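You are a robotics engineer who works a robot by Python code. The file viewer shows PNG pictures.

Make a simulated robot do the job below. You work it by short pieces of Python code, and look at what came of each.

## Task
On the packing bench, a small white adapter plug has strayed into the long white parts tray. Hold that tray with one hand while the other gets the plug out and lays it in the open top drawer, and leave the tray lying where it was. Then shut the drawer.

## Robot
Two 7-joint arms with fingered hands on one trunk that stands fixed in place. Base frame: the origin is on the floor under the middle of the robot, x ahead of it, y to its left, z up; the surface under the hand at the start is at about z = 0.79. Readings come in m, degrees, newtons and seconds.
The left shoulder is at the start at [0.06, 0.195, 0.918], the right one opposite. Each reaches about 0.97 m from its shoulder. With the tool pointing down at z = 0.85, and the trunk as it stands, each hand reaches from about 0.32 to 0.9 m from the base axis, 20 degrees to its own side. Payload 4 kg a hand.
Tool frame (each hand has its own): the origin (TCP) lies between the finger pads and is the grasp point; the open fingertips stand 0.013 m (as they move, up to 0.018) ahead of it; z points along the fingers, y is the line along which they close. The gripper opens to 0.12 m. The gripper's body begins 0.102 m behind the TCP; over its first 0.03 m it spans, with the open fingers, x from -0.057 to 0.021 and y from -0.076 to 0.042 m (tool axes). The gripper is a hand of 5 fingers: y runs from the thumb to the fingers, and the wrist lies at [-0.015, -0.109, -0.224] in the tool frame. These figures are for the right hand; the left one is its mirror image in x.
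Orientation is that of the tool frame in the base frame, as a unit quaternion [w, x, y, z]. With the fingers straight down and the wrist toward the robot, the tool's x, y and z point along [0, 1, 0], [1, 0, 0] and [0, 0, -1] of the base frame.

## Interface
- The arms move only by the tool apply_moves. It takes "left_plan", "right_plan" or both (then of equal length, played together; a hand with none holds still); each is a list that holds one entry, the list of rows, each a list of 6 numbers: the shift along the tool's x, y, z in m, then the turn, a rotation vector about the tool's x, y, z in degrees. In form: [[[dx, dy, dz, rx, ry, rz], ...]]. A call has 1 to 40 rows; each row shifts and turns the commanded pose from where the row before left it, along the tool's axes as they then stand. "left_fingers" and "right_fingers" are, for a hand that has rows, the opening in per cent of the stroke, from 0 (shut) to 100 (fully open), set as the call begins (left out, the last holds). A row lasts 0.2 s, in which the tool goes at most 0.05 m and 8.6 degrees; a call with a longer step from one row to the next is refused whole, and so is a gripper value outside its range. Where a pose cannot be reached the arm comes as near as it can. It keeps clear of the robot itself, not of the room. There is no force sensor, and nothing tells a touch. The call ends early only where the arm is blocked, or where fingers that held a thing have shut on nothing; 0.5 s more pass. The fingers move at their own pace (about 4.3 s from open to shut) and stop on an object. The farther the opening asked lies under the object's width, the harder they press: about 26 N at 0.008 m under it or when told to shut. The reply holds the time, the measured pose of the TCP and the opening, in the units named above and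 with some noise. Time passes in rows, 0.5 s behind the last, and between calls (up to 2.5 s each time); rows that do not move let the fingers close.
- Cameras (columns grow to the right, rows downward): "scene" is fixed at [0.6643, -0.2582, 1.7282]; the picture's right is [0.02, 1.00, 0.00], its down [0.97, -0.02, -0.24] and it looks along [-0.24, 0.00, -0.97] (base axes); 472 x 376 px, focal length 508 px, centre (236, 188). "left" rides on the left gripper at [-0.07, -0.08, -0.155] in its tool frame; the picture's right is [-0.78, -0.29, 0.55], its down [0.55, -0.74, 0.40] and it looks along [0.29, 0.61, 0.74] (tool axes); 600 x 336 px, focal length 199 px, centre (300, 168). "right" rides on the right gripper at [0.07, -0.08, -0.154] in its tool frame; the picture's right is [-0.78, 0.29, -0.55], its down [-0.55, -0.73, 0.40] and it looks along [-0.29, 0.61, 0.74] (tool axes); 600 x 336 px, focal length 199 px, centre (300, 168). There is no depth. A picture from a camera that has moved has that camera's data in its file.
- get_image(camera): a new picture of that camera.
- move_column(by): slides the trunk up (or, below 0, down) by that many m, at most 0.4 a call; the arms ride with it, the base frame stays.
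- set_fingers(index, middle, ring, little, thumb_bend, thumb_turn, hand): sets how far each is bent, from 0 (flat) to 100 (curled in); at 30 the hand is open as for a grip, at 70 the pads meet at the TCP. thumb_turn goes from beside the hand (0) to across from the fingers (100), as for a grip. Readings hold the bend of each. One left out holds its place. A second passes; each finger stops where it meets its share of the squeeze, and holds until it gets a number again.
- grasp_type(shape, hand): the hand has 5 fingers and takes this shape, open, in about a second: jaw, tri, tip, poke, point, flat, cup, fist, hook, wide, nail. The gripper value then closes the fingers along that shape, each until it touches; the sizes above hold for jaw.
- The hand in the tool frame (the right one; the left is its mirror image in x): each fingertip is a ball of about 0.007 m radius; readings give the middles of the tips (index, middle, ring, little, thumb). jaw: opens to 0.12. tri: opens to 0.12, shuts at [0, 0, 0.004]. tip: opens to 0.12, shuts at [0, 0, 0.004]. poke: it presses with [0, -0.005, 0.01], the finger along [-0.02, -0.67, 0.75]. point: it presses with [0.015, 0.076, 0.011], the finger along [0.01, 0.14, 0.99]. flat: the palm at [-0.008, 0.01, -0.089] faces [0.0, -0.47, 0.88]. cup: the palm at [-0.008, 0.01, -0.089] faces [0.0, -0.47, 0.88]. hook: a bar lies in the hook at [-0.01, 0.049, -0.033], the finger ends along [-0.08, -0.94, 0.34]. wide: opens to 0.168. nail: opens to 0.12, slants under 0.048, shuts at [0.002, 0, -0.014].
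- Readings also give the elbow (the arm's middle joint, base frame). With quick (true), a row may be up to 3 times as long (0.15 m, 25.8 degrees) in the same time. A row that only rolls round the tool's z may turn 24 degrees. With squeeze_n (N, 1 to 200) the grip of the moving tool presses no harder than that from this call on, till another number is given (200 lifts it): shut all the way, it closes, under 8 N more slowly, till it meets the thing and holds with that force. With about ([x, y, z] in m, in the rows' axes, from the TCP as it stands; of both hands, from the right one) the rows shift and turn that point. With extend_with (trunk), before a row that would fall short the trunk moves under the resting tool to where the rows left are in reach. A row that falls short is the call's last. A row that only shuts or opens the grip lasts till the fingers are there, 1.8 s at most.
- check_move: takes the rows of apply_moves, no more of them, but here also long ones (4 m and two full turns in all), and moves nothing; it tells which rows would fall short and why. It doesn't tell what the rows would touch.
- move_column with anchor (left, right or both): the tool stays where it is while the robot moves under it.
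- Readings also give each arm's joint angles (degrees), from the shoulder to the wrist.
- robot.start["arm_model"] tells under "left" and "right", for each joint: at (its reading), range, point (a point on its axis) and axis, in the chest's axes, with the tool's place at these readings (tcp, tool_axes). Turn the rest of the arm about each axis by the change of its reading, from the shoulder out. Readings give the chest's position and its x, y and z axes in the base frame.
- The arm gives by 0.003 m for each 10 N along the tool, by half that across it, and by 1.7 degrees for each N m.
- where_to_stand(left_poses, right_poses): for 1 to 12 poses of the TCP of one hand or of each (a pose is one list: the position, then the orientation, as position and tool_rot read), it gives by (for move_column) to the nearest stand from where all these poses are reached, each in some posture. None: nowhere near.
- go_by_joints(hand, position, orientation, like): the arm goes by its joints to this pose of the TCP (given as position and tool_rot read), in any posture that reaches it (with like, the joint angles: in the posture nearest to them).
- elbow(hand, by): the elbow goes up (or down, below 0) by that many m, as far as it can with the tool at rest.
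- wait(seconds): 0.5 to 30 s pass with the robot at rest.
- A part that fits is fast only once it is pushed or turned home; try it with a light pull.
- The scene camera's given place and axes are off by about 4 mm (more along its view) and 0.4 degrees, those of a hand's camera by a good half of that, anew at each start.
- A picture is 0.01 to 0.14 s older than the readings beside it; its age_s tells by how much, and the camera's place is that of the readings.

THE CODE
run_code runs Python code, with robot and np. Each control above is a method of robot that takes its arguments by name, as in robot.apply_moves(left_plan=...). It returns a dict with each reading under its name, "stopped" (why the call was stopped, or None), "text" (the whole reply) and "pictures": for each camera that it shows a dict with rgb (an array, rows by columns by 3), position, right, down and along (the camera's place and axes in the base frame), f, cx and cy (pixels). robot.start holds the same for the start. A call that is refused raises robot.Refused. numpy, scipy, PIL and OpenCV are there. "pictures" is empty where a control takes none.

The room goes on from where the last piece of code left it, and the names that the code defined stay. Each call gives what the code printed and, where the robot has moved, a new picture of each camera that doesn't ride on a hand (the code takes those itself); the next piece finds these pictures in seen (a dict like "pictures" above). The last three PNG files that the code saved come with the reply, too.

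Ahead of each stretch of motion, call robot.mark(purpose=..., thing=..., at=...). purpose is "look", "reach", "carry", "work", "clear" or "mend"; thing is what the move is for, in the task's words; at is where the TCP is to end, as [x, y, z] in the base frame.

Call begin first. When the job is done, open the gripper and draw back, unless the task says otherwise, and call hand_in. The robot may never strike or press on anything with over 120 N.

Request:
begin()

```text
The code runs in /workdir/runs/start0.
time: 0.0
left_position: [0.599, -0.0145, 1.0486]
left_tool_rot: [0.0, 0.707, 0.707, 0.0]
left_gripper_width: 0.1194
left_shape: jaw
left_bend: [30.0, 30.0, 30.0, 30.0, 30.0, 97.0]
left_fingertips: [[-0.0057, 0.0673, 0.0058], [0.011, 0.0679, 0.0055], [0.0283, 0.0679, 0.0001], [0.0427, 0.0688, -0.0179], [-0.0002, -0.0675, 0.0022]]
left_joint angles: [-82.1, 53.2, -81.2, 75.6, 27.0, 58.0, 9.1]
left_elbow: [0.1378, 0.0059, 1.2089]
right_position: [0.4512, -0.4137, 1.0645]
right_tool_rot: [-0.002, 0.707, 0.707, -0.001]
right_gripper_width: 0.1196
right_shape: jaw
right_bend: [30.0, 30.0, 30.0, 30.0, 30.0, 97.0]
right_fingertips: [[0.0055, 0.0671, 0.0048], [-0.0107, 0.0669, 0.0049], [-0.028, 0.0677, 0.0002], [-0.0429, 0.069, -0.0171], [-0.0001, -0.0664, 0.0022]]
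right_joint angles: [0.3, -16.0, -4.1, 101.9, -17.2, 55.5, -6.5]
right_elbow: [-0.0016, -0.3136, 1.2447]
trunk travel left (down, up): [-0.34, 0.25]
chest position: [0.0008, -0.0003, 0.9181]
chest axes: [[1.0, 0.0002, -0.0011], [-0.0002, 1.0, 0.0013], [0.0011, -0.0013, 1.0]]
at 0 s; pictures: scene
```

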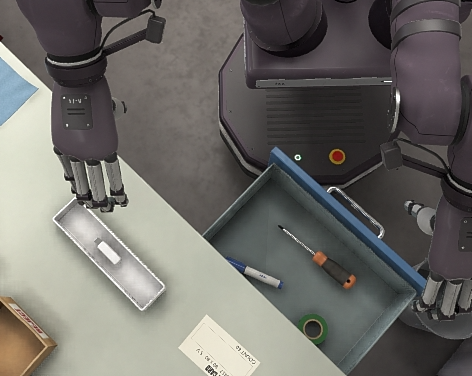

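```python
from PIL import Image
import json
print(robot.start.keys())
sc=robot.start['pictures']['scene']
print({k:v for k,v in sc.items() if k!='rgb'})
Image.fromarray(sc['rgb']).resize((472*3,376*3),Image.LANCZOS).save('s.png')
P={}
for c in ['left','right']:
    r=robot.get_image(camera=c)
    p=r['pictures'][c];P[c]=p
    print({k:v for k,v in p.items() if k!='rgb'})
    Image.fromarray(p['rgb']).resize((1200,672),Image.LANCZOS).save(c+'.png')
print(robot.start['arm_model'])
```

```text
dict_keys(['stopped', 'text', 'time', 'left_position', 'left_tool_rot', 'left_gripper_width', 'left_shape', 'left_bend', 'left_fingertips', 'left_joint angles', 'left_elbow', 'right_position', 'right_tool_rot', 'right_gripper_width', 'right_shape', 'right_bend', 'right_fingertips', 'right_joint angles', 'right_elbow', 'trunk travel left (down, up)', 'chest position', 'chest axes', 'pictures', 'arm_model'])
{'position': array([ 0.6643, -0.2582,  1.7282]), 'right': array([0.0193, 0.9998, 0.    ]), 'down': array([ 0.9712, -0.0187, -0.2375]), 'along': array([-0.2375,  0.0046, -0.9714]), 'f': 507.8, 'cx': 236.0, 'cy': 188.0, 'age_s': 0.112}
{'position': array([ 0.5195, -0.0833,  1.2029]), 'right': array([-0.2904, -0.7848, -0.5475]), 'down': array([-0.7364,  0.5486, -0.3959]), 'along': array([ 0.611 ,  0.2882, -0.7373]), 'f': 199.1, 'cx': 300.0, 'cy': 168.0, 'age_s': 0.028}
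{'position': array([ 0.3724, -0.3428,  1.2212]), 'right': array([ 0.2913, -0.7856,  0.5458]), 'down': array([-0.735, -0.549, -0.398]), 'along': array([ 0.6123, -0.2853, -0.7374]), 'f': 199.1, 'cx': 300.0, 'cy': 168.0, 'age_s': 0.032}
{'left': {'at': [-82.06, 53.2, -81.22, 75.58, 27.04, 57.97, 9.06], 'range': [[-129.0, 129.0], [-84.0, 118.0], [-147.0, 147.0], [2.0, 147.0], [-164.0, 164.0], [-115.0, 115.0], [-172.0, 172.0]], 'point': [[0.0592, 0.1387, -0.1559], [0.059, 0.1959, 0.0001], [0.0706, 0.1389, 0.0884], [0.135, 0.0062, 0.2896], [0.2415, -0.0285, 0.3306], [0.4872, 0.0035, 0.3565], [0.5294, 0.0035, 0.3007]], 'axis': [[-0.001, 0.3441, 0.9389], [0.9905, 0.1297, -0.0464], [-0.1097, 0.5384, -0.8355], [0.0689, 0.8427, 0.534], [-0.9877, 0.1331, -0.0826], [0.1253, 0.9877, 0.0932], [-0.6036, 0.0014, 0.7973]], 'slides': [False, False, False, False, False, False, False], 'tcp': [0.5963, -0.0119, 0.1331], 'tool_axes': [[-0.0002, 1.0, -0.0019], [1.0, 0.0003, 0.0022], [0.0022, -0.0019, -1.0]]}, 'right': {'at': [0.25, -15.99, -4.08, 101.93, -17.22, 55.49, -6.53], 'range': [[-129.0, 129.0], [-84.0, 118.0], [-147.0, 147.0], [2.0, 147.0], [-164.0, 164.0], [-115.0, 115.0], [-172.0, 172.0]], 'point': [[0.0592, -0.1366, -0.1556], [0.059, -0.1934, 0.0006], [0.0298, -0.228, 0.0961], [-0.0023, -0.3149, 0.3277], [0.1076, -0.3389, 0.3676], [0.341, -0.4258, 0.3733], [0.3832, -0.4259, 0.3174]], 'axis': [[0.001, 0.3417, -0.9398], [0.0041, 0.9398, 0.3417], [-0.2764, -0.3273, 0.9036], [0.0724, 0.9305, 0.3592], [0.9948, -0.0935, 0.0416], [0.0906, 0.9936, 0.067], [0.6028, -0.0011, -0.7979]], 'slides': [False, False, False, False, False, False, False], 'tcp': [0.4499, -0.4111, 0.1497], 'tool_axes': [[-0.0002, 1.0, -0.0016], [1.0, 0.0002, 0.0012], [0.0012, -0.0016, -1.0]]}}
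at 0 s; pictures: s.png, left.png, right.png
```

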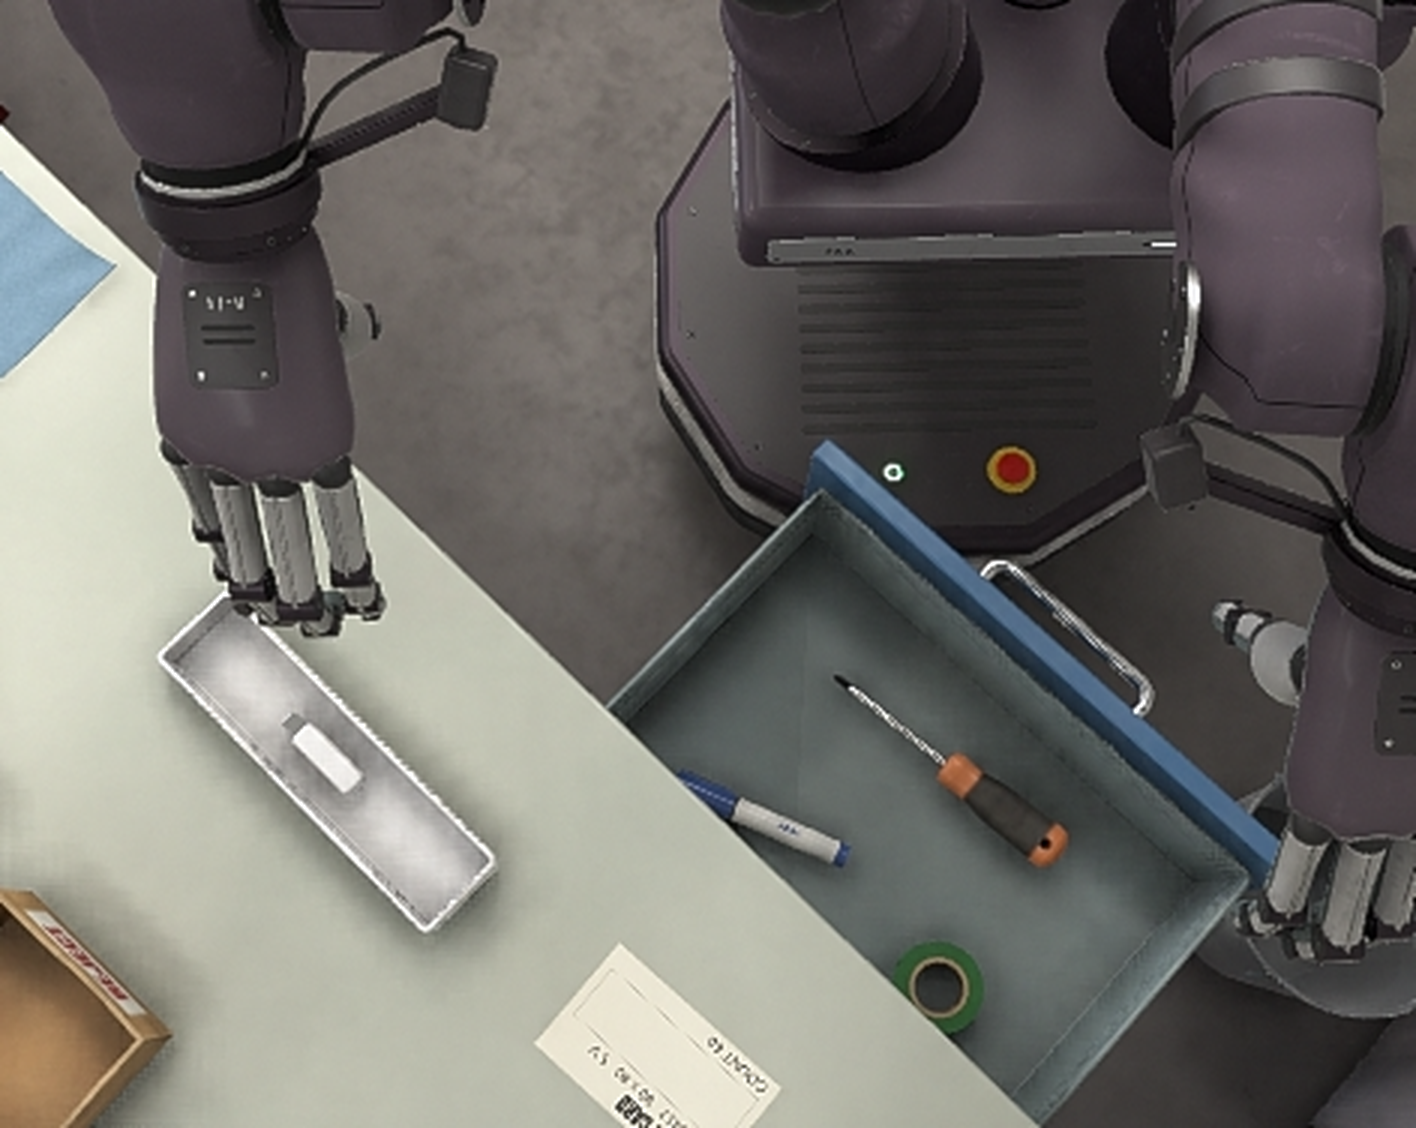

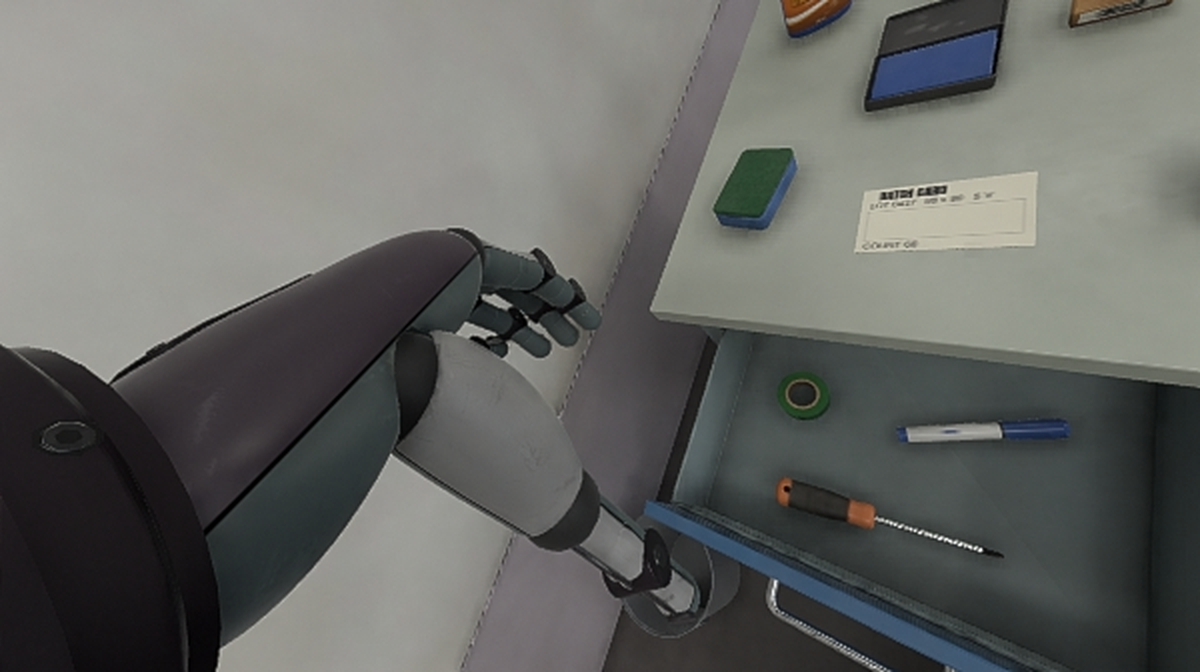

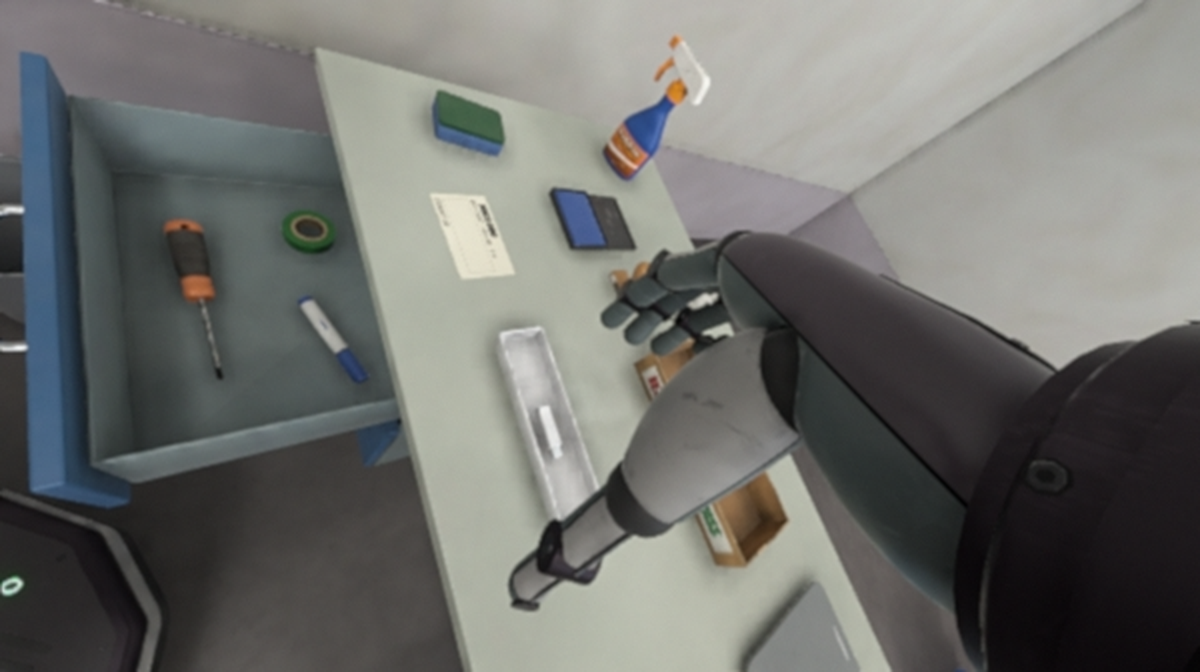

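```python
def crop(p,x0,y0,x1,y1,s,name):
    im=Image.fromarray(p['rgb']).crop((x0,y0,x1,y1)).resize(((x1-x0)*s,(y1-y0)*s),Image.BICUBIC); im.save(name)
def avg(c,n=6):
    ps=[robot.get_image(camera=c)['pictures'][c] for i in range(n)]
    p=dict(ps[0]); p['rgb']=np.mean([q['rgb'].astype(float) for q in ps],0).round().astype(np.uint8)
    for k in ['position','right','down','along']: p[k]=np.mean([q[k] for q in ps],0)
    return p
S0=avg('scene');R0=avg('right');L0=avg('left')
crop(S0,40,185,180,325,8,'a.png')
crop(R0,230,150,330,280,8,'b.png')
```

```text
at 0 s; pictures: a.png, b.png
```

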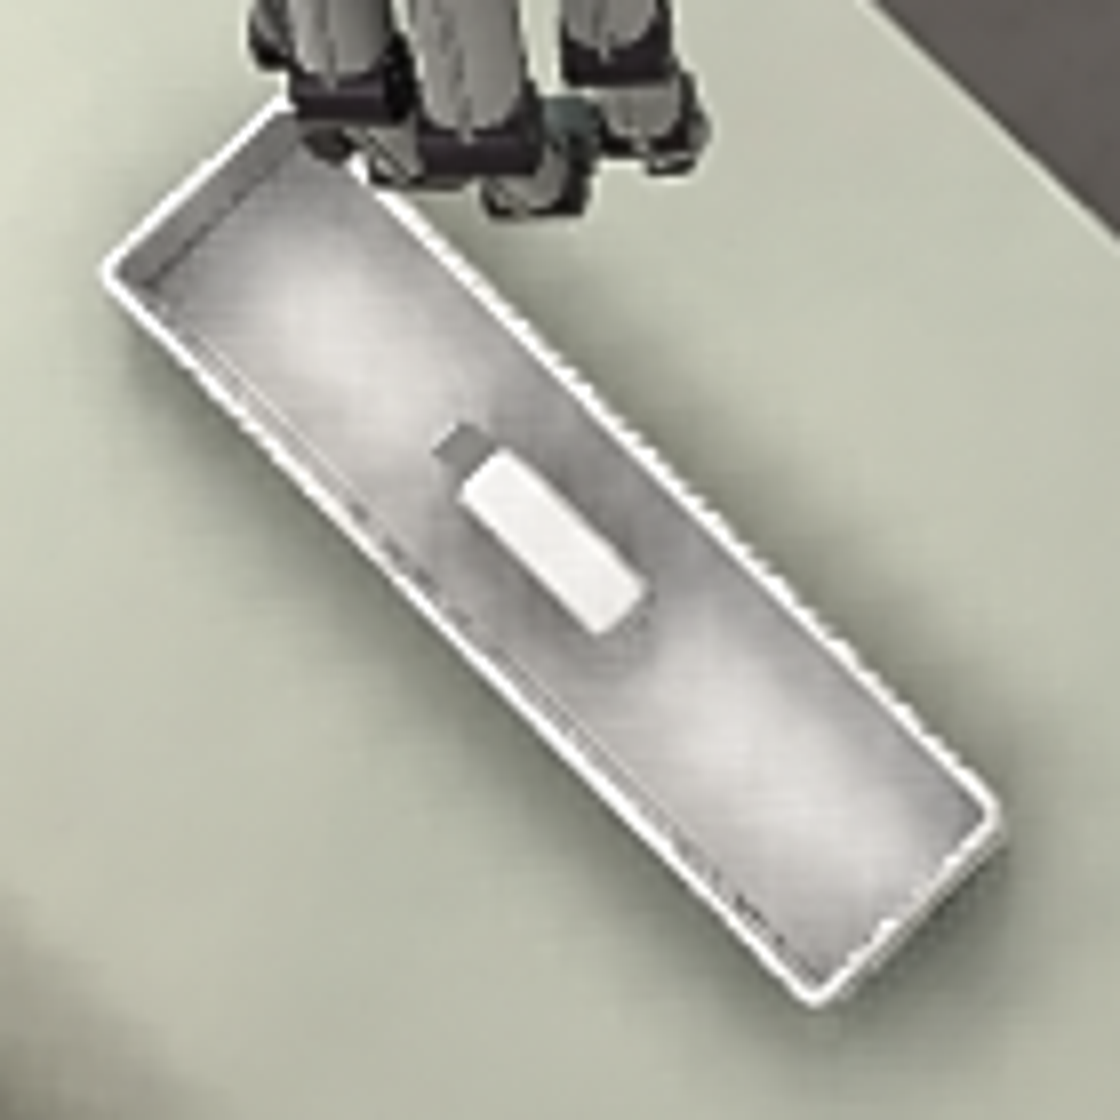

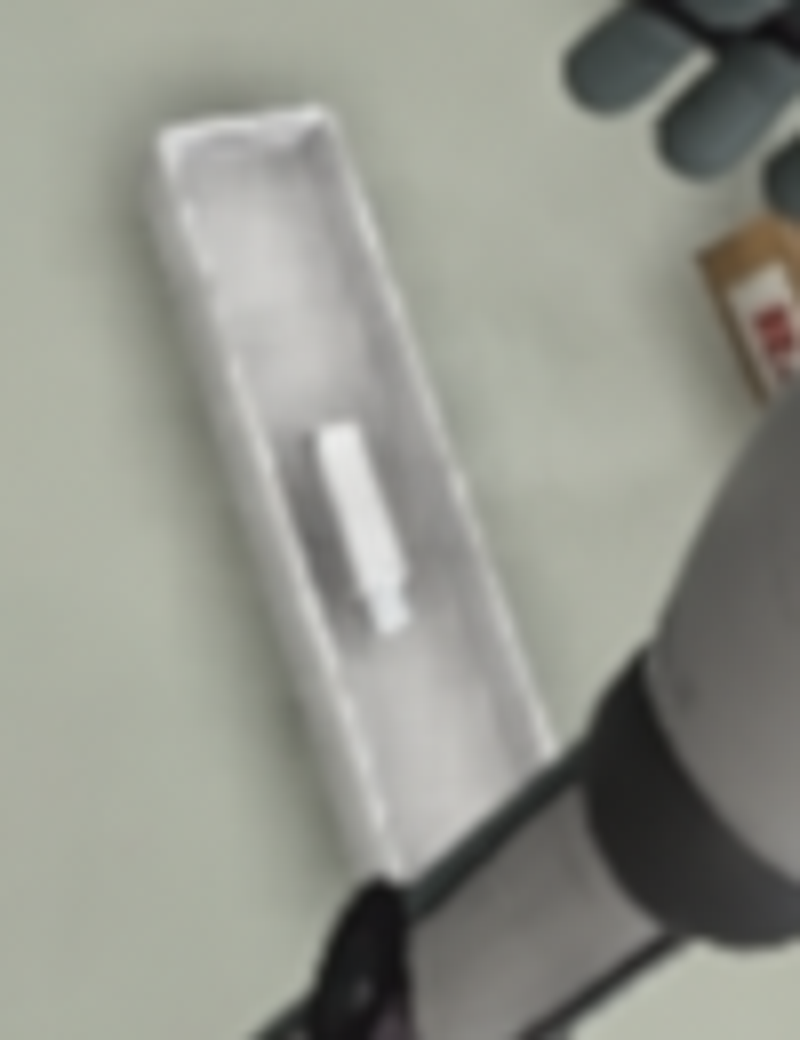

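```python
def ray(p,u,v):
    d=p['along']+p['right']*(u-p['cx'])/p['f']+p['down']*(v-p['cy'])/p['f']
    return np.array(p['position']),d/np.linalg.norm(d)
def onz(p,u,v,z):
    o,d=ray(p,u,v); return o+d*(z-o[2])/d[2]
def tri(*obs):
    A=np.zeros((3,3));b=np.zeros(3);rs=[ray(*o) for o in obs]
    for o,d in rs:
        M=np.eye(3)-np.outer(d,d);A+=M;b+=M@o
    x=np.linalg.solve(A,b)
    return x.round(4),[round(float(np.linalg.norm(np.cross(x-o,d))),4) for o,d in rs]
def proj(p,X):
    d=np.array(X)-p['position'];z=d@p['along']
    return np.array([p['cx']+p['f']*(d@p['right'])/z,p['cy']+p['f']*(d@p['down'])/z])
a=lambda x,y:(S0,40+x/8,185+y/8)
b=lambda x,y:(R0,230+x/8,150+y/8)
print('rim near-left',tri(a(1003,813),b(160,130)))
print('rim far-left',tri(a(815,1010),b(326,101)))
print('plug end',tri(a(623,612),b(338,422)))
print('plug body other end',tri(a(483,472),b(385,583)))
print('plug tip',tri(a(447,438),b(394,634)))
s3=lambda x,y:(S0,x/3,y/3)
r2=lambda x,y:(R0,x/2,y/2)
l2=lambda x,y:(L0,x/2,y/2)
print('card',tri(s3(620,944),r2(462,279),l2(1036,246)))
print('card',tri(s3(535,1043),r2(515,274),l2(1038,171)))
print('sd tip',tri(s3(835,678),r2(220,378),l2(1004,556)))
print('tape',tri(s3(938,987),r2(308,229),l2(802,393)))
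print('marker end',tri(s3(848,856),r2(304,299),l2(897,434)))
print('drawer front top corner',tri(s3(828,440),r2(30,490)))
for n,q in dict(A=a(1003,813),B=a(815,1010),C=a(98,272),D=a(290,90)).items(): print(n,onz(*q,0.82))
crop(S0,190,135,450,376,5,'a.png');crop(R0,0,10,220,270,5,'b.png');crop(L0,300,140,600,336,4,'c.png')
```

```text
rim near-left (array([ 0.6187, -0.3804,  0.828 ]), [0.0, 0.0])
rim far-left (array([ 0.6596, -0.4193,  0.8281]), [0.0009, 0.0009])
plug end (array([ 0.5729, -0.4659,  0.8219]), [0.0002, 0.0002])
plug body other end (array([ 0.5406, -0.4993,  0.8171]), [0.0004, 0.0004])
plug tip (array([ 0.5318, -0.5098,  0.8106]), [0.0002, 0.0002])
card (array([ 0.6687, -0.3099,  0.8001]), [0.0012, 0.0022, 0.0019])
card (array([ 0.7236, -0.3593,  0.8011]), [0.0013, 0.0012, 0.0014])
sd tip (array([ 0.4859, -0.1613,  0.6406]), [0.002, 0.0011, 0.0018])
tape (array([ 0.7018, -0.1008,  0.6525]), [0.0018, 0.0004, 0.0021])
marker end (array([ 0.614 , -0.1585,  0.643 ]), [0.0026, 0.0018, 0.0026])
drawer front top corner (array([ 0.3479, -0.1733,  0.7704]), [0.0007, 0.0007])
A [ 0.61828194 -0.38144809  0.82      ]
B [ 0.65957482 -0.42170431  0.82      ]
C [ 0.49370087 -0.5882847   0.82      ]
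D [ 0.45217001 -0.54710168  0.82      ]
at 0 s; pictures: a.png, b.png, c.png
```

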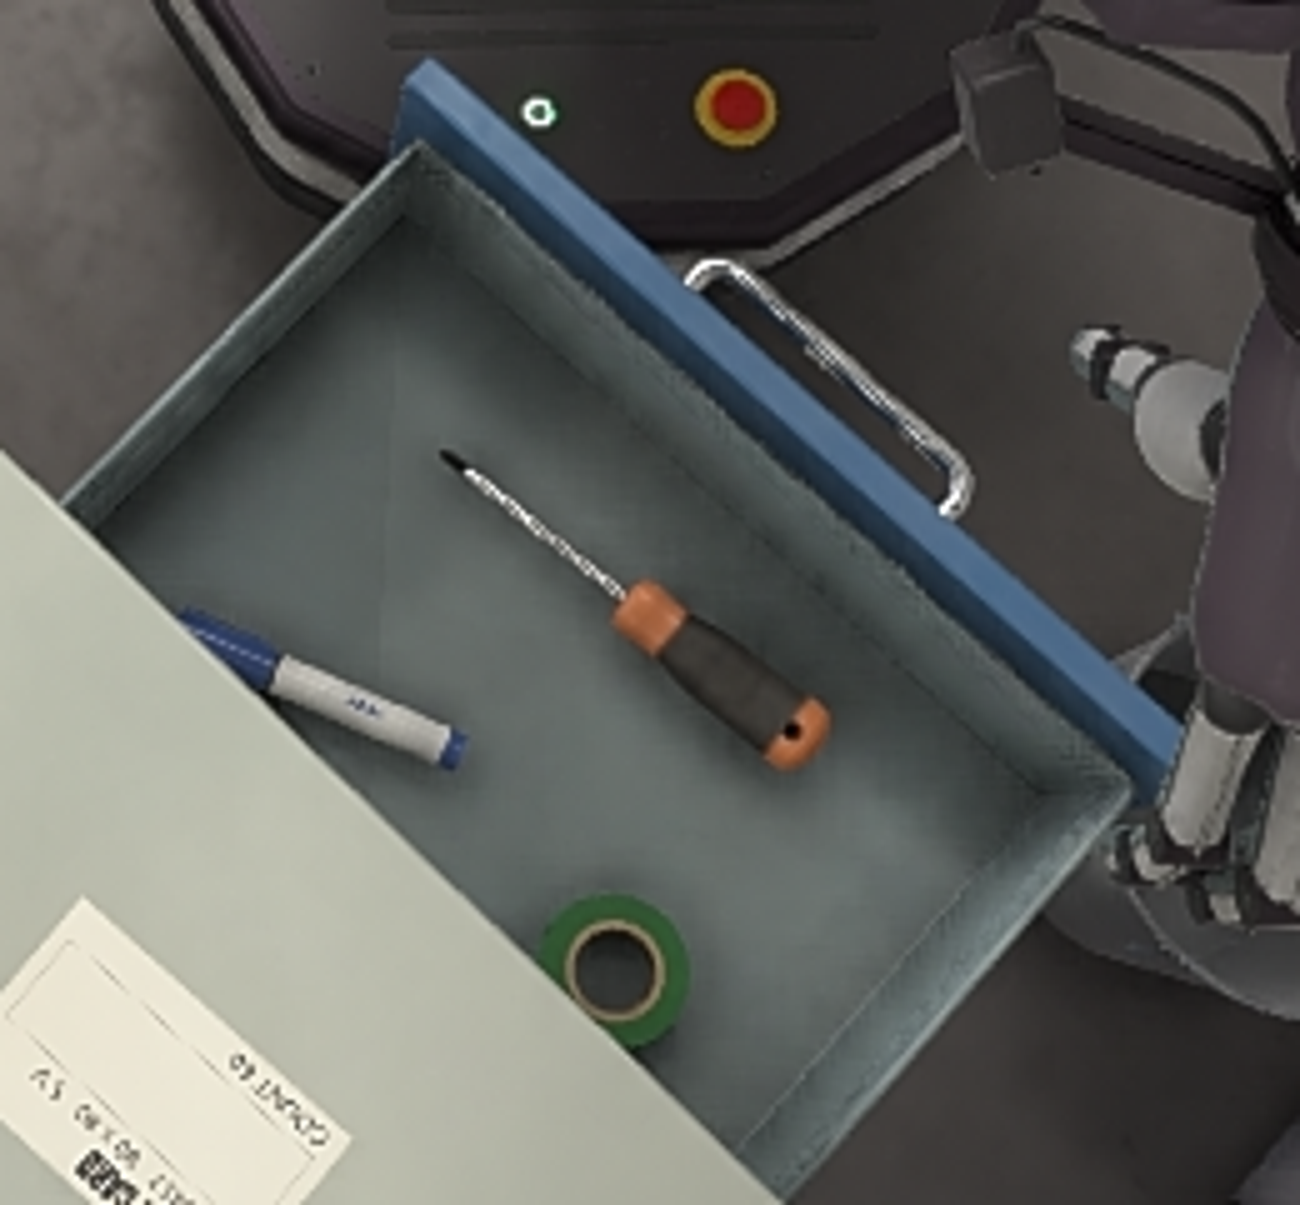

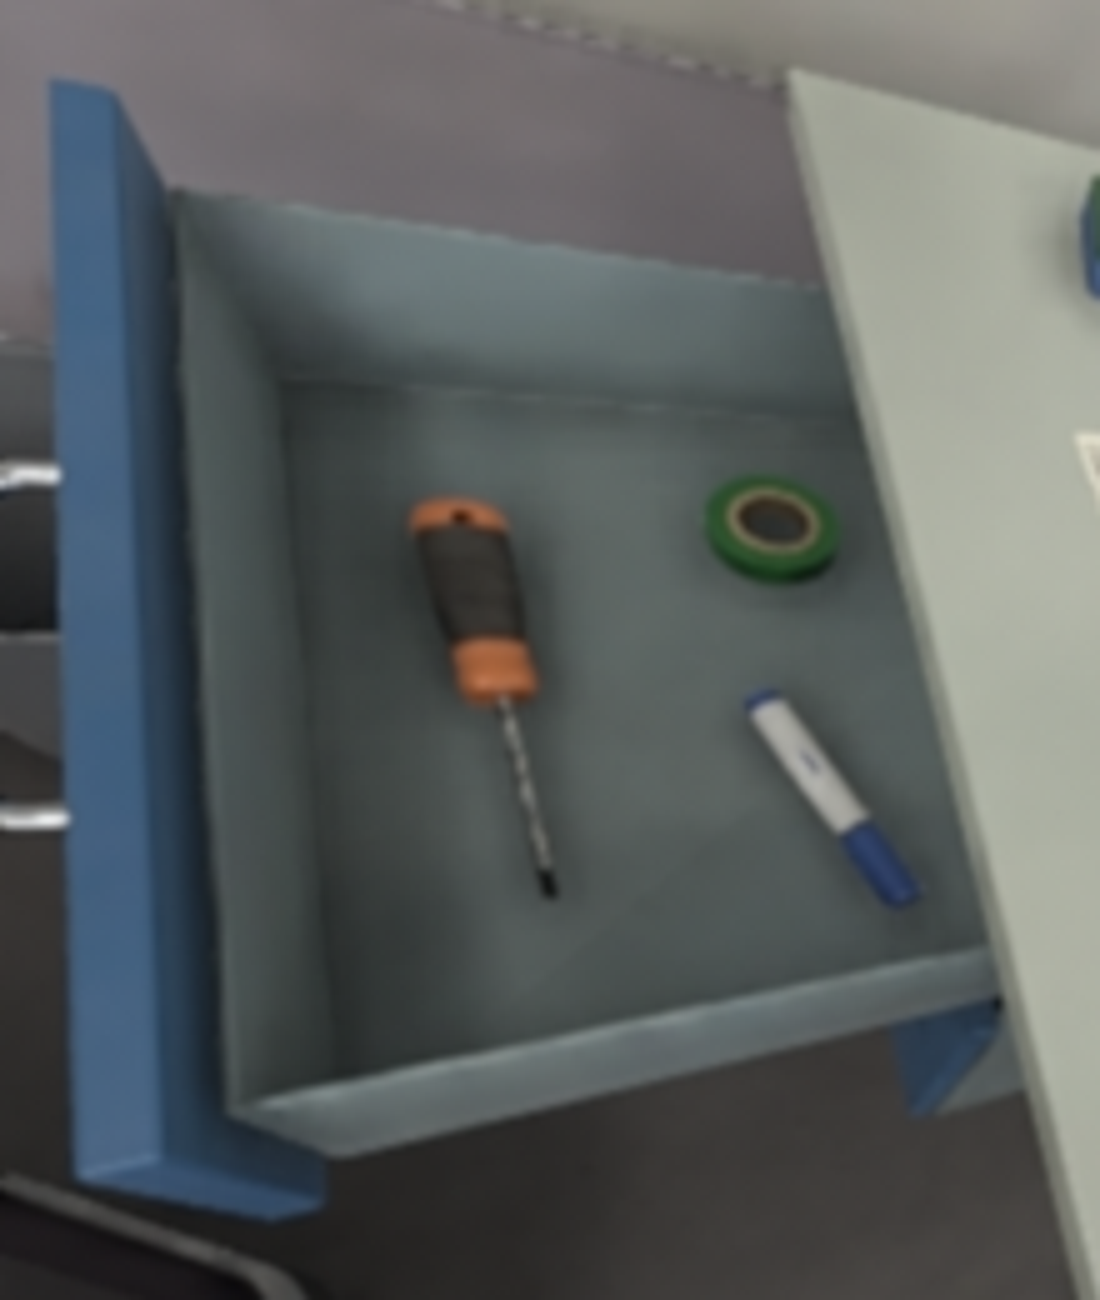

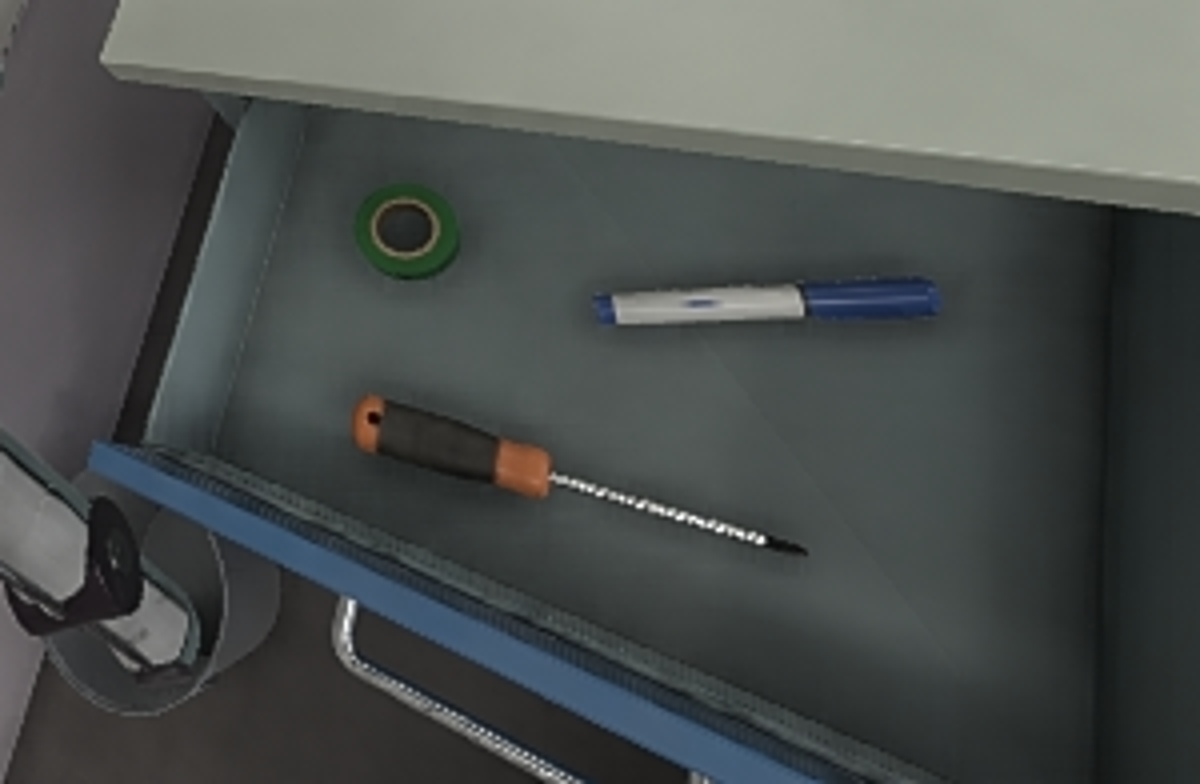

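```python
np.set_printoptions(precision=4,suppress=True)
a5=lambda x,y:(S0,190+x/5,135+y/5)
b5=lambda x,y:(R0,x/5,10+y/5)
c4=lambda x,y:(L0,300+x/4,140+y/4)
print('front top outer right',tri(a5(430,58),b5(76,1176)))
print('front top inner right',tri(a5(405,80),b5(160,1159)))
print('front top outer left',tri(b5(51,79),c4(88,468)))
print('front top inner left',tri(b5(112,89),c4(95,442)))
print('box top front right',tri(a5(420,140),b5(228,1108)))
print('box top front left',tri(a5(1130,780),b5(178,190)))
print('floor front left',tri(a5(1038,790),b5(282,380)))
print('bench corner',tri(b5(790,68),c4(101,62)))
print('handle left root', tri(a5(950,512),b5(58,474),c4(348,601)))
print('handle left corner', tri(a5(962,474),c4(346,655)))
print('handle right root', tri(a5(692,283),b5(66,819),c4(698,775)))
print('front bottom inner right corner ray',[onz(*b5(325,1200),z) for z in (0.6,0.62,0.64)])
for z in (0.79,0.80):
  e1=onz(*a5(0,448),z);e2=onz(*a5(785,1203),z);e0=onz(*s3(0,125),z)
  print(e0,e1,e2,np.degrees(np.arctan2(*(e2-e0)[[1,0]])))
for n,q in dict(A=a(1003,813),B=a(815,1010),C=a(98,272),D=a(290,90)).items(): print(n,onz(*q,0.828))
for q in [(457,495),(508,446),(648,588),(598,637)]: print(onz(*a(*q),0.818))
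crop(S0,88,230,128,272,24,'a.png');crop(R0,255,195,295,237,24,'b.png')
```

```text
front top outer right (array([ 0.3477, -0.1733,  0.7699]), [0.0008, 0.0008])
front top inner right (array([ 0.3572, -0.1839,  0.771 ]), [0.0011, 0.0011])
front top outer left (array([0.6336, 0.118 , 0.7621]), [0.0014, 0.0014])
front top inner left (array([0.6441, 0.1085, 0.7624]), [0.0011, 0.0011])
box top front right (array([ 0.3736, -0.1763,  0.7439]), [0.0006, 0.0006])
box top front left (array([0.6327, 0.0836, 0.7439]), [0.0014, 0.0014])
floor front left (array([0.6328, 0.0803, 0.6409]), [0.0016, 0.0016])
bench corner (array([ 0.8414, -0.0043,  0.7998]), [0.0018, 0.0018])
handle left root (array([0.5276, 0.0317, 0.7122]), [0.0045, 0.0017, 0.005])
handle left corner (array([0.5126, 0.0352, 0.7366]), [0.0019, 0.0019])
handle right root (array([ 0.431 , -0.0641,  0.7068]), [0.0051, 0.0013, 0.0062])
front bottom inner right corner ray [array([ 0.3586, -0.1757,  0.6   ]), array([ 0.3591, -0.181 ,  0.62  ]), array([ 0.3595, -0.1864,  0.64  ])]
[ 0.1174 -0.7306  0.79  ] [ 0.5037 -0.3411  0.79  ] [ 0.7755 -0.0667  0.79  ] 45.25535369833175
[ 0.1232 -0.7256  0.8   ] [ 0.5054 -0.3402  0.8   ] [ 0.7743 -0.0687  0.8   ] 45.25535369833175
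A [ 0.6187 -0.3804  0.828 ]
B [ 0.6596 -0.4203  0.828 ]
C [ 0.4952 -0.5854  0.828 ]
D [ 0.454  -0.5446  0.828 ]
[ 0.5457 -0.5051  0.818 ]
[ 0.5349 -0.4942  0.818 ]
[ 0.5673 -0.4616  0.818 ]
[ 0.5779 -0.4723  0.818 ]
at 0 s; pictures: a.png, b.png
```

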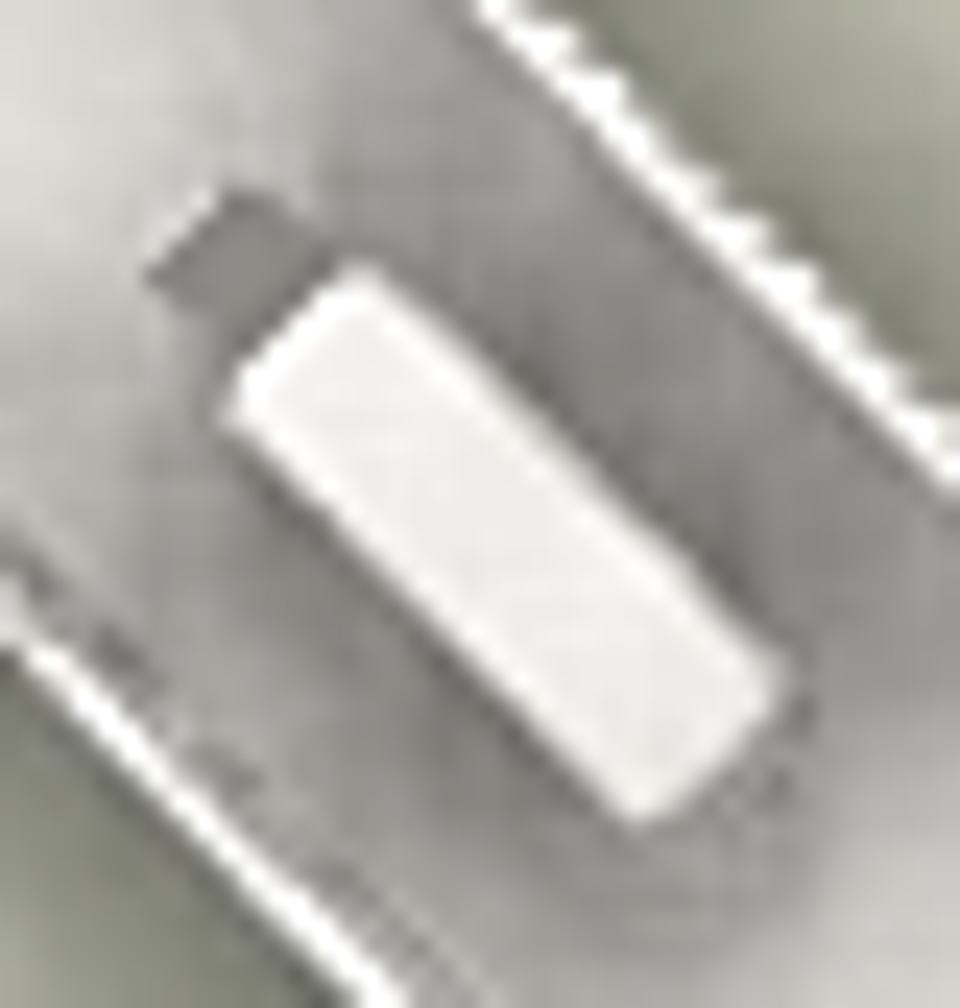

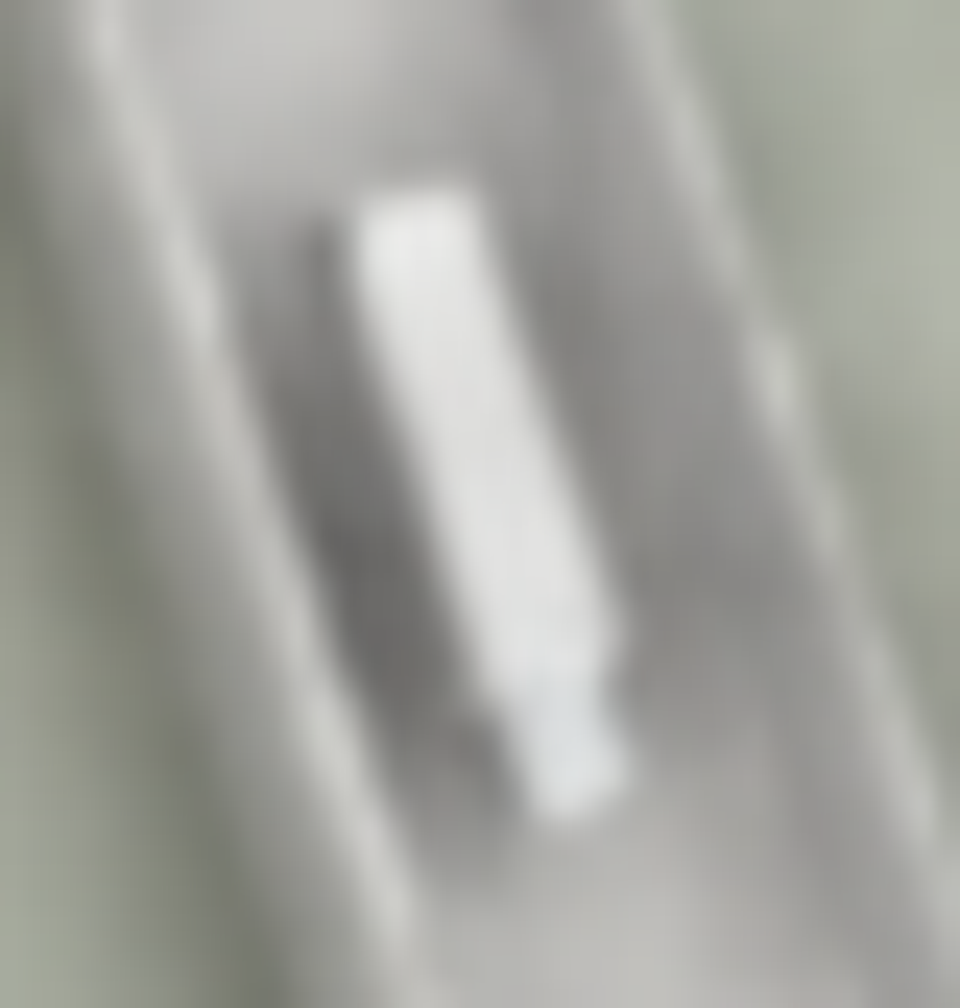

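```python
from scipy.spatial.transform import Rotation as Rot, Slerp
from scipy.optimize import least_squares
AM=robot.start['arm_model']
CH=np.array(robot.start['chest position']);CA=np.array(robot.start['chest axes']).T
def fk(h,q,ch=None):
    m=AM[h];R=np.eye(3);t=np.zeros(3);pts=[]
    for i in range(7):
        p=np.array(m['point'][i]);ax=np.array(m['axis'][i]);ax=ax/np.linalg.norm(ax)
        pts.append(R@p+t)
        Ri=Rot.from_rotvec(ax*np.radians(q[i]-m['at'][i])).as_matrix()
        t=t+R@(p-Ri@p);R=R@Ri
    c=CH if ch is None else ch
    return c+CA@(R@np.array(m['tcp'])+t),CA@R@np.array(m['tool_axes']).T,[c+CA@p for p in pts]
for h in ['left','right']:
    p,R,pts=fk(h,AM[h]['at']);print(p,R,pts[3])
for e in [2,10,20,30,40,50]:
    q=list(AM['left']['at']);q[3]=e
    p,R,pts=fk('left',q);print(e,np.linalg.norm(pts[5]-pts[1]))
ang=np.radians(45.15)
U=np.array([np.cos(ang),np.sin(ang),0]);N=np.array([np.sin(ang),-np.cos(ang),0]);Z=np.array([0,0,1.])
B=lambda u,n,z:U*u+N*n+Z*z
toB=lambda p:np.array([np.dot(p,U),np.dot(p,N),p[2]])
R_0=np.array([[0,1,0],[1,0,0],[0,0,-1.]])
def ori(yaw,roll=0,pitch=0):
    return Rot.from_euler('z',yaw,degrees=True).as_matrix()@R_0@Rot.from_euler('x',pitch,degrees=True).as_matrix()@Rot.from_euler('y',roll,degrees=True).as_matrix()
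def quat(R):
    x,y,z,w=Rot.from_matrix(R).as_quat();return [float(w),float(x),float(y),float(z)]
def mat(q): return Rot.from_quat([q[1],q[2],q[3],q[0]]).as_matrix()
plug=np.array([0.552,-0.488,0.814])
print(toB(plug))
for yaw in [-135,-128,-120]:
  for roll in [20,25,30,35,40]:
    R=ori(yaw,roll); w=plug+R@np.array([0.015,-0.109,-0.224])
    r=robot.where_to_stand(left_poses=[list(map(float,plug))+quat(R)])
    print(yaw,roll,w,np.linalg.norm(w-[0.06,0.195,0.918]).round(3),np.linalg.norm((w-[0.06,0.195,0.918])[:2]).round(3),r['text'][:150].replace('\n',' | '))
def onplane(p,u,v,nv,c):
    o,d=ray(p,u,v);return o+d*(c-o@nv)/(d@nv)
uR=toB(np.array([0.3477,-0.1733,0.77]));print(uR)
for q in [(915,1115),(935,1110),(893,1030),(325,1200),(272,1220)]: print(toB(onplane(*b5(*q),U,uR[0])))
```

```text
[ 0.5972 -0.0123  1.0505] [[-0.0004  1.      0.0011]
 [ 1.      0.0005 -0.0006]
 [-0.0006  0.0011 -1.    ]] [0.1361 0.0056 1.2076]
[ 0.4509 -0.4115  1.0668] [[-0.0004  1.      0.0001]
 [ 1.      0.0004 -0.0003]
 [-0.0003  0.0001 -1.    ]] [-0.0011 -0.3156  1.2454]
2 0.7097498848120032
10 0.7103611790766257
20 0.706291947903667
30 0.6968837618752931
40 0.6822097240841547
50 0.6623840239199068
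[0.0433 0.7355 0.814 ]
-135 20 [ 0.5849 -0.3667  1.0296] 0.777 0.769 by: None
-135 25 [ 0.5717 -0.3536  1.0234] 0.758 0.75 by: None
-135 30 [ 0.5591 -0.3409  1.0155] 0.739 0.732 by: None
-135 35 [ 0.5469 -0.3288  1.0061] 0.721 0.715 by: None
-135 40 [ 0.5354 -0.3172  0.9952] 0.703 0.699 by: None
-128 20 [ 0.5698 -0.3636  1.0296] 0.764 0.756 by: None
-128 25 [ 0.5552 -0.3522  1.0234] 0.745 0.738 by: None
-128 30 [ 0.5411 -0.3412  1.0155] 0.727 0.72 by: None
-128 35 [ 0.5275 -0.3306  1.0061] 0.709 0.703 by: None
-128 40 [ 0.5147 -0.3205  0.9952] 0.692 0.687 by: None
-120 20 [ 0.5524 -0.3623  1.0296] 0.752 0.744 by: None
-120 25 [ 0.5363 -0.3531  1.0234] 0.734 0.726 by: None
-120 30 [ 0.5208 -0.3441  1.0155] 0.716 0.709 by: None
-120 35 [ 0.5059 -0.3355  1.0061] 0.699 0.693 by: None
-120 40 [ 0.4918 -0.3274  0.9952] 0.682 0.678 by: 0.0
[0.1224 0.3687 0.77  ]
[0.1224 0.6121 0.3482]
[0.1224 0.6259 0.342 ]
[0.1224 0.5693 0.6889]
[0.1224 0.3852 0.6345]
[0.1224 0.3691 0.6215]
at 0 s; pictures: scene
```

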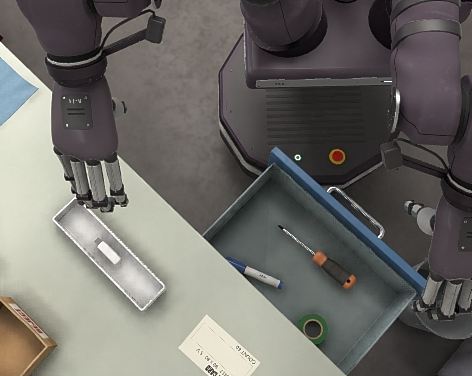

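```python
ST=dict(robot.start)
CMD={h:(np.array(ST[h+'_position']),mat(ST[h+'_tool_rot'])) for h in ['left','right']}
def rows_from(start,poses):
    p,R=start;rows=[]
    for q,S in poses:
        rows.append([float(v) for v in np.r_[R.T@(q-p),Rot.from_matrix(R.T@S).as_rotvec(degrees=True)]]);p,R=q,S
    return rows
for n_,q in dict(A=a(1003,813),B=a(815,1010),C=a(98,272),D=a(290,90)).items(): print(n_,toB(onz(*q,0.828)))
for roll in [-10,-20]:
  for ph in [8,11,14,17]:
    R=ori(-44.85,roll,-ph);p=B(0.135,0.7355,0.821);w=p+R@np.array([0.015,-0.109,-0.224])
    r=robot.check_move(left_plan=[rows_from(CMD['left'],[(p+Z*0.06-N*0.02,R),(p,R)])])
    print(roll,ph,toB(w),np.linalg.norm(w-[0.06,0.195,0.918]).round(3),r['text'][:500].replace('\n',' | '))
```

```text
A [0.1667 0.7069 0.828 ]
B [0.1672 0.764  0.828 ]
C [-0.0658  0.7639  0.828 ]
D [-0.0659  0.7059  0.828 ]
-10 8 [0.1887 0.5972 1.0217] 0.7 every row is in reach | left fingertips at the last pose, as now bent (base frame): [[0.658, -0.474, 0.828], [0.67, -0.463, 0.825], [0.683, -0.451, 0.827], [0.695, -0.437, 0.842], [0.568, -0.376, 0.811]]
-10 11 [0.1887 0.5869 1.0142] 0.689 every row is in reach | left fingertips at the last pose, as now bent (base frame): [[0.658, -0.474, 0.831], [0.67, -0.462, 0.828], [0.683, -0.45, 0.831], [0.694, -0.436, 0.846], [0.569, -0.376, 0.808]]
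-10 14 [0.1887 0.577  1.0061] 0.678 every row is in reach | left fingertips at the last pose, as now bent (base frame): [[0.657, -0.473, 0.835], [0.67, -0.462, 0.832], [0.683, -0.45, 0.834], [0.693, -0.435, 0.849], [0.569, -0.377, 0.804]]
-10 17 [0.1887 0.5675 0.9976] 0.667 every row is in reach | left fingertips at the last pose, as now bent (base frame): [[0.657, -0.473, 0.838], [0.669, -0.462, 0.835], [0.682, -0.449, 0.838], [0.692, -0.434, 0.852], [0.57, -0.378, 0.801]]
-20 8 [0.2257 0.599  1.0092] 0.701 every row is in reach | left fingertips at the last pose, as now bent (base frame): [[0.658, -0.474, 0.829], [0.67, -0.464, 0.823], [0.683, -0.452, 0.822], [0.697, -0.437, 0.834], [0.568, -0.376, 0.811]]
-20 11 [0.2257 0.5893 1.0018] 0.691 every row is in reach | left fingertips at the last pose, as now bent (base frame): [[0.657, -0.474, 0.833], [0.669, -0.464, 0.827], [0.683, -0.452, 0.826], [0.696, -0.437, 0.838], [0.569, -0.377, 0.808]]
-20 14 [0.2257 0.5801 0.9939] 0.681 every row is in reach | left fingertips at the last pose, as now bent (base frame): [[0.657, -0.474, 0.836], [0.669, -0.463, 0.83], [0.683, -0.452, 0.83], [0.695, -0.436, 0.841], [0.569, -0.377, 0.804]]
-20 17 [0.2257 0.5712 0.9855] 0.671 every row is in reach | left fingertips at the last pose, as now bent (base frame): [[0.656, -0.473, 0.839], [0.669, -0.463, 0.834], [0.682, -0.451, 0.833], [0.695, -0.435, 0.845], [0.57, -0.378, 0.801]]
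at 0 s; pictures: scene
```

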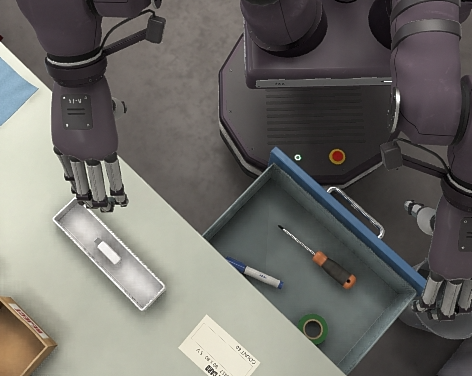

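```python
from PIL import ImageDraw
def overlay(p,pts,name,box=None,s=3,rad=None,lines=()):
    H,W=p['rgb'].shape[:2];x0,y0,x1,y1=box or (0,0,W,H)
    im=Image.fromarray(p['rgb']).crop((x0,y0,x1,y1)).resize(((x1-x0)*s,(y1-y0)*s),Image.BICUBIC);d=ImageDraw.Draw(im)
    f=lambda X:tuple((proj(p,X)-[x0,y0])*s)
    for i,X in enumerate(pts):
        x,y=f(X);r=2
        d.ellipse([x-r,y-r,x+r,y+r],fill='red');d.text((x+4,y),str(i),fill='yellow')
        if rad:
            r=rad*p['f']/((np.array(X)-p['position'])@p['along'])*s;d.ellipse([x-r,y-r,x+r,y+r],outline='red')
    for L in lines: d.line([f(X) for X in L],fill='lime')
    im.save(name)
pts=fk('left',AM['left']['at'])[2]+fk('right',AM['right']['at'])[2]
overlay(S0,pts,'a.png',rad=0.05)
RL=ori(-44.85,-20,-8);pL=B(0.138,0.7352,0.820)
for yaw in [45,25,10]:
  RR=ori(yaw)
  rp=[(B(0.043,0.7355,0.9),ori(45)),(B(0.043,0.7355,0.815),ori(45)),(B(0.043,0.7355,0.86),ori(45)),(B(0.03,0.52,0.85),RR),(B(0.10,0.49,0.79),RR),(B(0.2,0.49,0.775),RR),(B(0.24,0.5,0.72),RR),(B(0.24,0.5,0.655),RR)]
  lp=[(pL+Z*0.06-N*0.02,RL)]+[(pL,RL)]*(len(rp)-1)
  r=robot.check_move(left_plan=[rows_from(CMD['left'],lp)],right_plan=[rows_from(CMD['right'],rp)])
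  print(yaw,r['text'],[k for k in r])
```

```text
45 every row is in reach
left fingertips at the last pose, as now bent (base frame): [[0.66, -0.472, 0.828], [0.671, -0.461, 0.822], [0.685, -0.45, 0.821], [0.699, -0.435, 0.833], [0.57, -0.374, 0.81]]
right fingertips at the last pose, as now bent (base frame): [[0.568, -0.131, 0.652], [0.58, -0.143, 0.652], [0.593, -0.154, 0.657], [0.604, -0.164, 0.675], [0.478, -0.23, 0.654]] ['stopped', 'text', 'every row is in reach', 'left fingertips at the last pose, as now bent (base frame)', 'right fingertips at the last pose, as now bent (base frame)', 'pictures']
25 right hand would fall short: row 6, 7, 8 (row 6: the arm would meet the other arm; short by 0.004 m and 0.0 degrees; another posture of the arm reaches the last pose; with extend_with the robot looks for a place from which the rows are in reach)
left fingertips at the last pose, as now bent (base frame): [[0.66, -0.472, 0.828], [0.671, -0.461, 0.822], [0.685, -0.45, 0.821], [0.699, -0.435, 0.833], [0.57, -0.374, 0.81]]
right fingertips at the last pose, as now bent (base frame): [[0.584, -0.148, 0.652], [0.591, -0.164, 0.652], [0.599, -0.179, 0.657], [0.606, -0.192, 0.675], [0.465, -0.211, 0.654]] ['stopped', 'text', 'right hand would fall short', 'left fingertips at the last pose, as now bent (base frame)', 'right fingertips at the last pose, as now bent (base frame)', 'pictures']
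10 right hand would fall short: row 6, 7, 8 (row 6: the arm would meet the other arm; short by 0.045 m and 0.0 degrees; another posture of the arm reaches the last pose; with extend_with the robot looks for a place from which the rows are in reach)
left fingertips at the last pose, as now bent (base frame): [[0.66, -0.472, 0.828], [0.671, -0.461, 0.822], [0.685, -0.45, 0.821], [0.699, -0.435, 0.833], [0.57, -0.374, 0.81]]
right fingertips at the last pose, as now bent (base frame): [[0.59, -0.165, 0.652], [0.593, -0.181, 0.652], [0.597, -0.198, 0.657], [0.601, -0.212, 0.675], [0.46, -0.194, 0.654]] ['stopped', 'text', 'right hand would fall short', 'left fingertips at the last pose, as now bent (base frame)', 'right fingertips at the last pose, as now bent (base frame)', 'pictures']
at 0 s; pictures: scene, a.png
```

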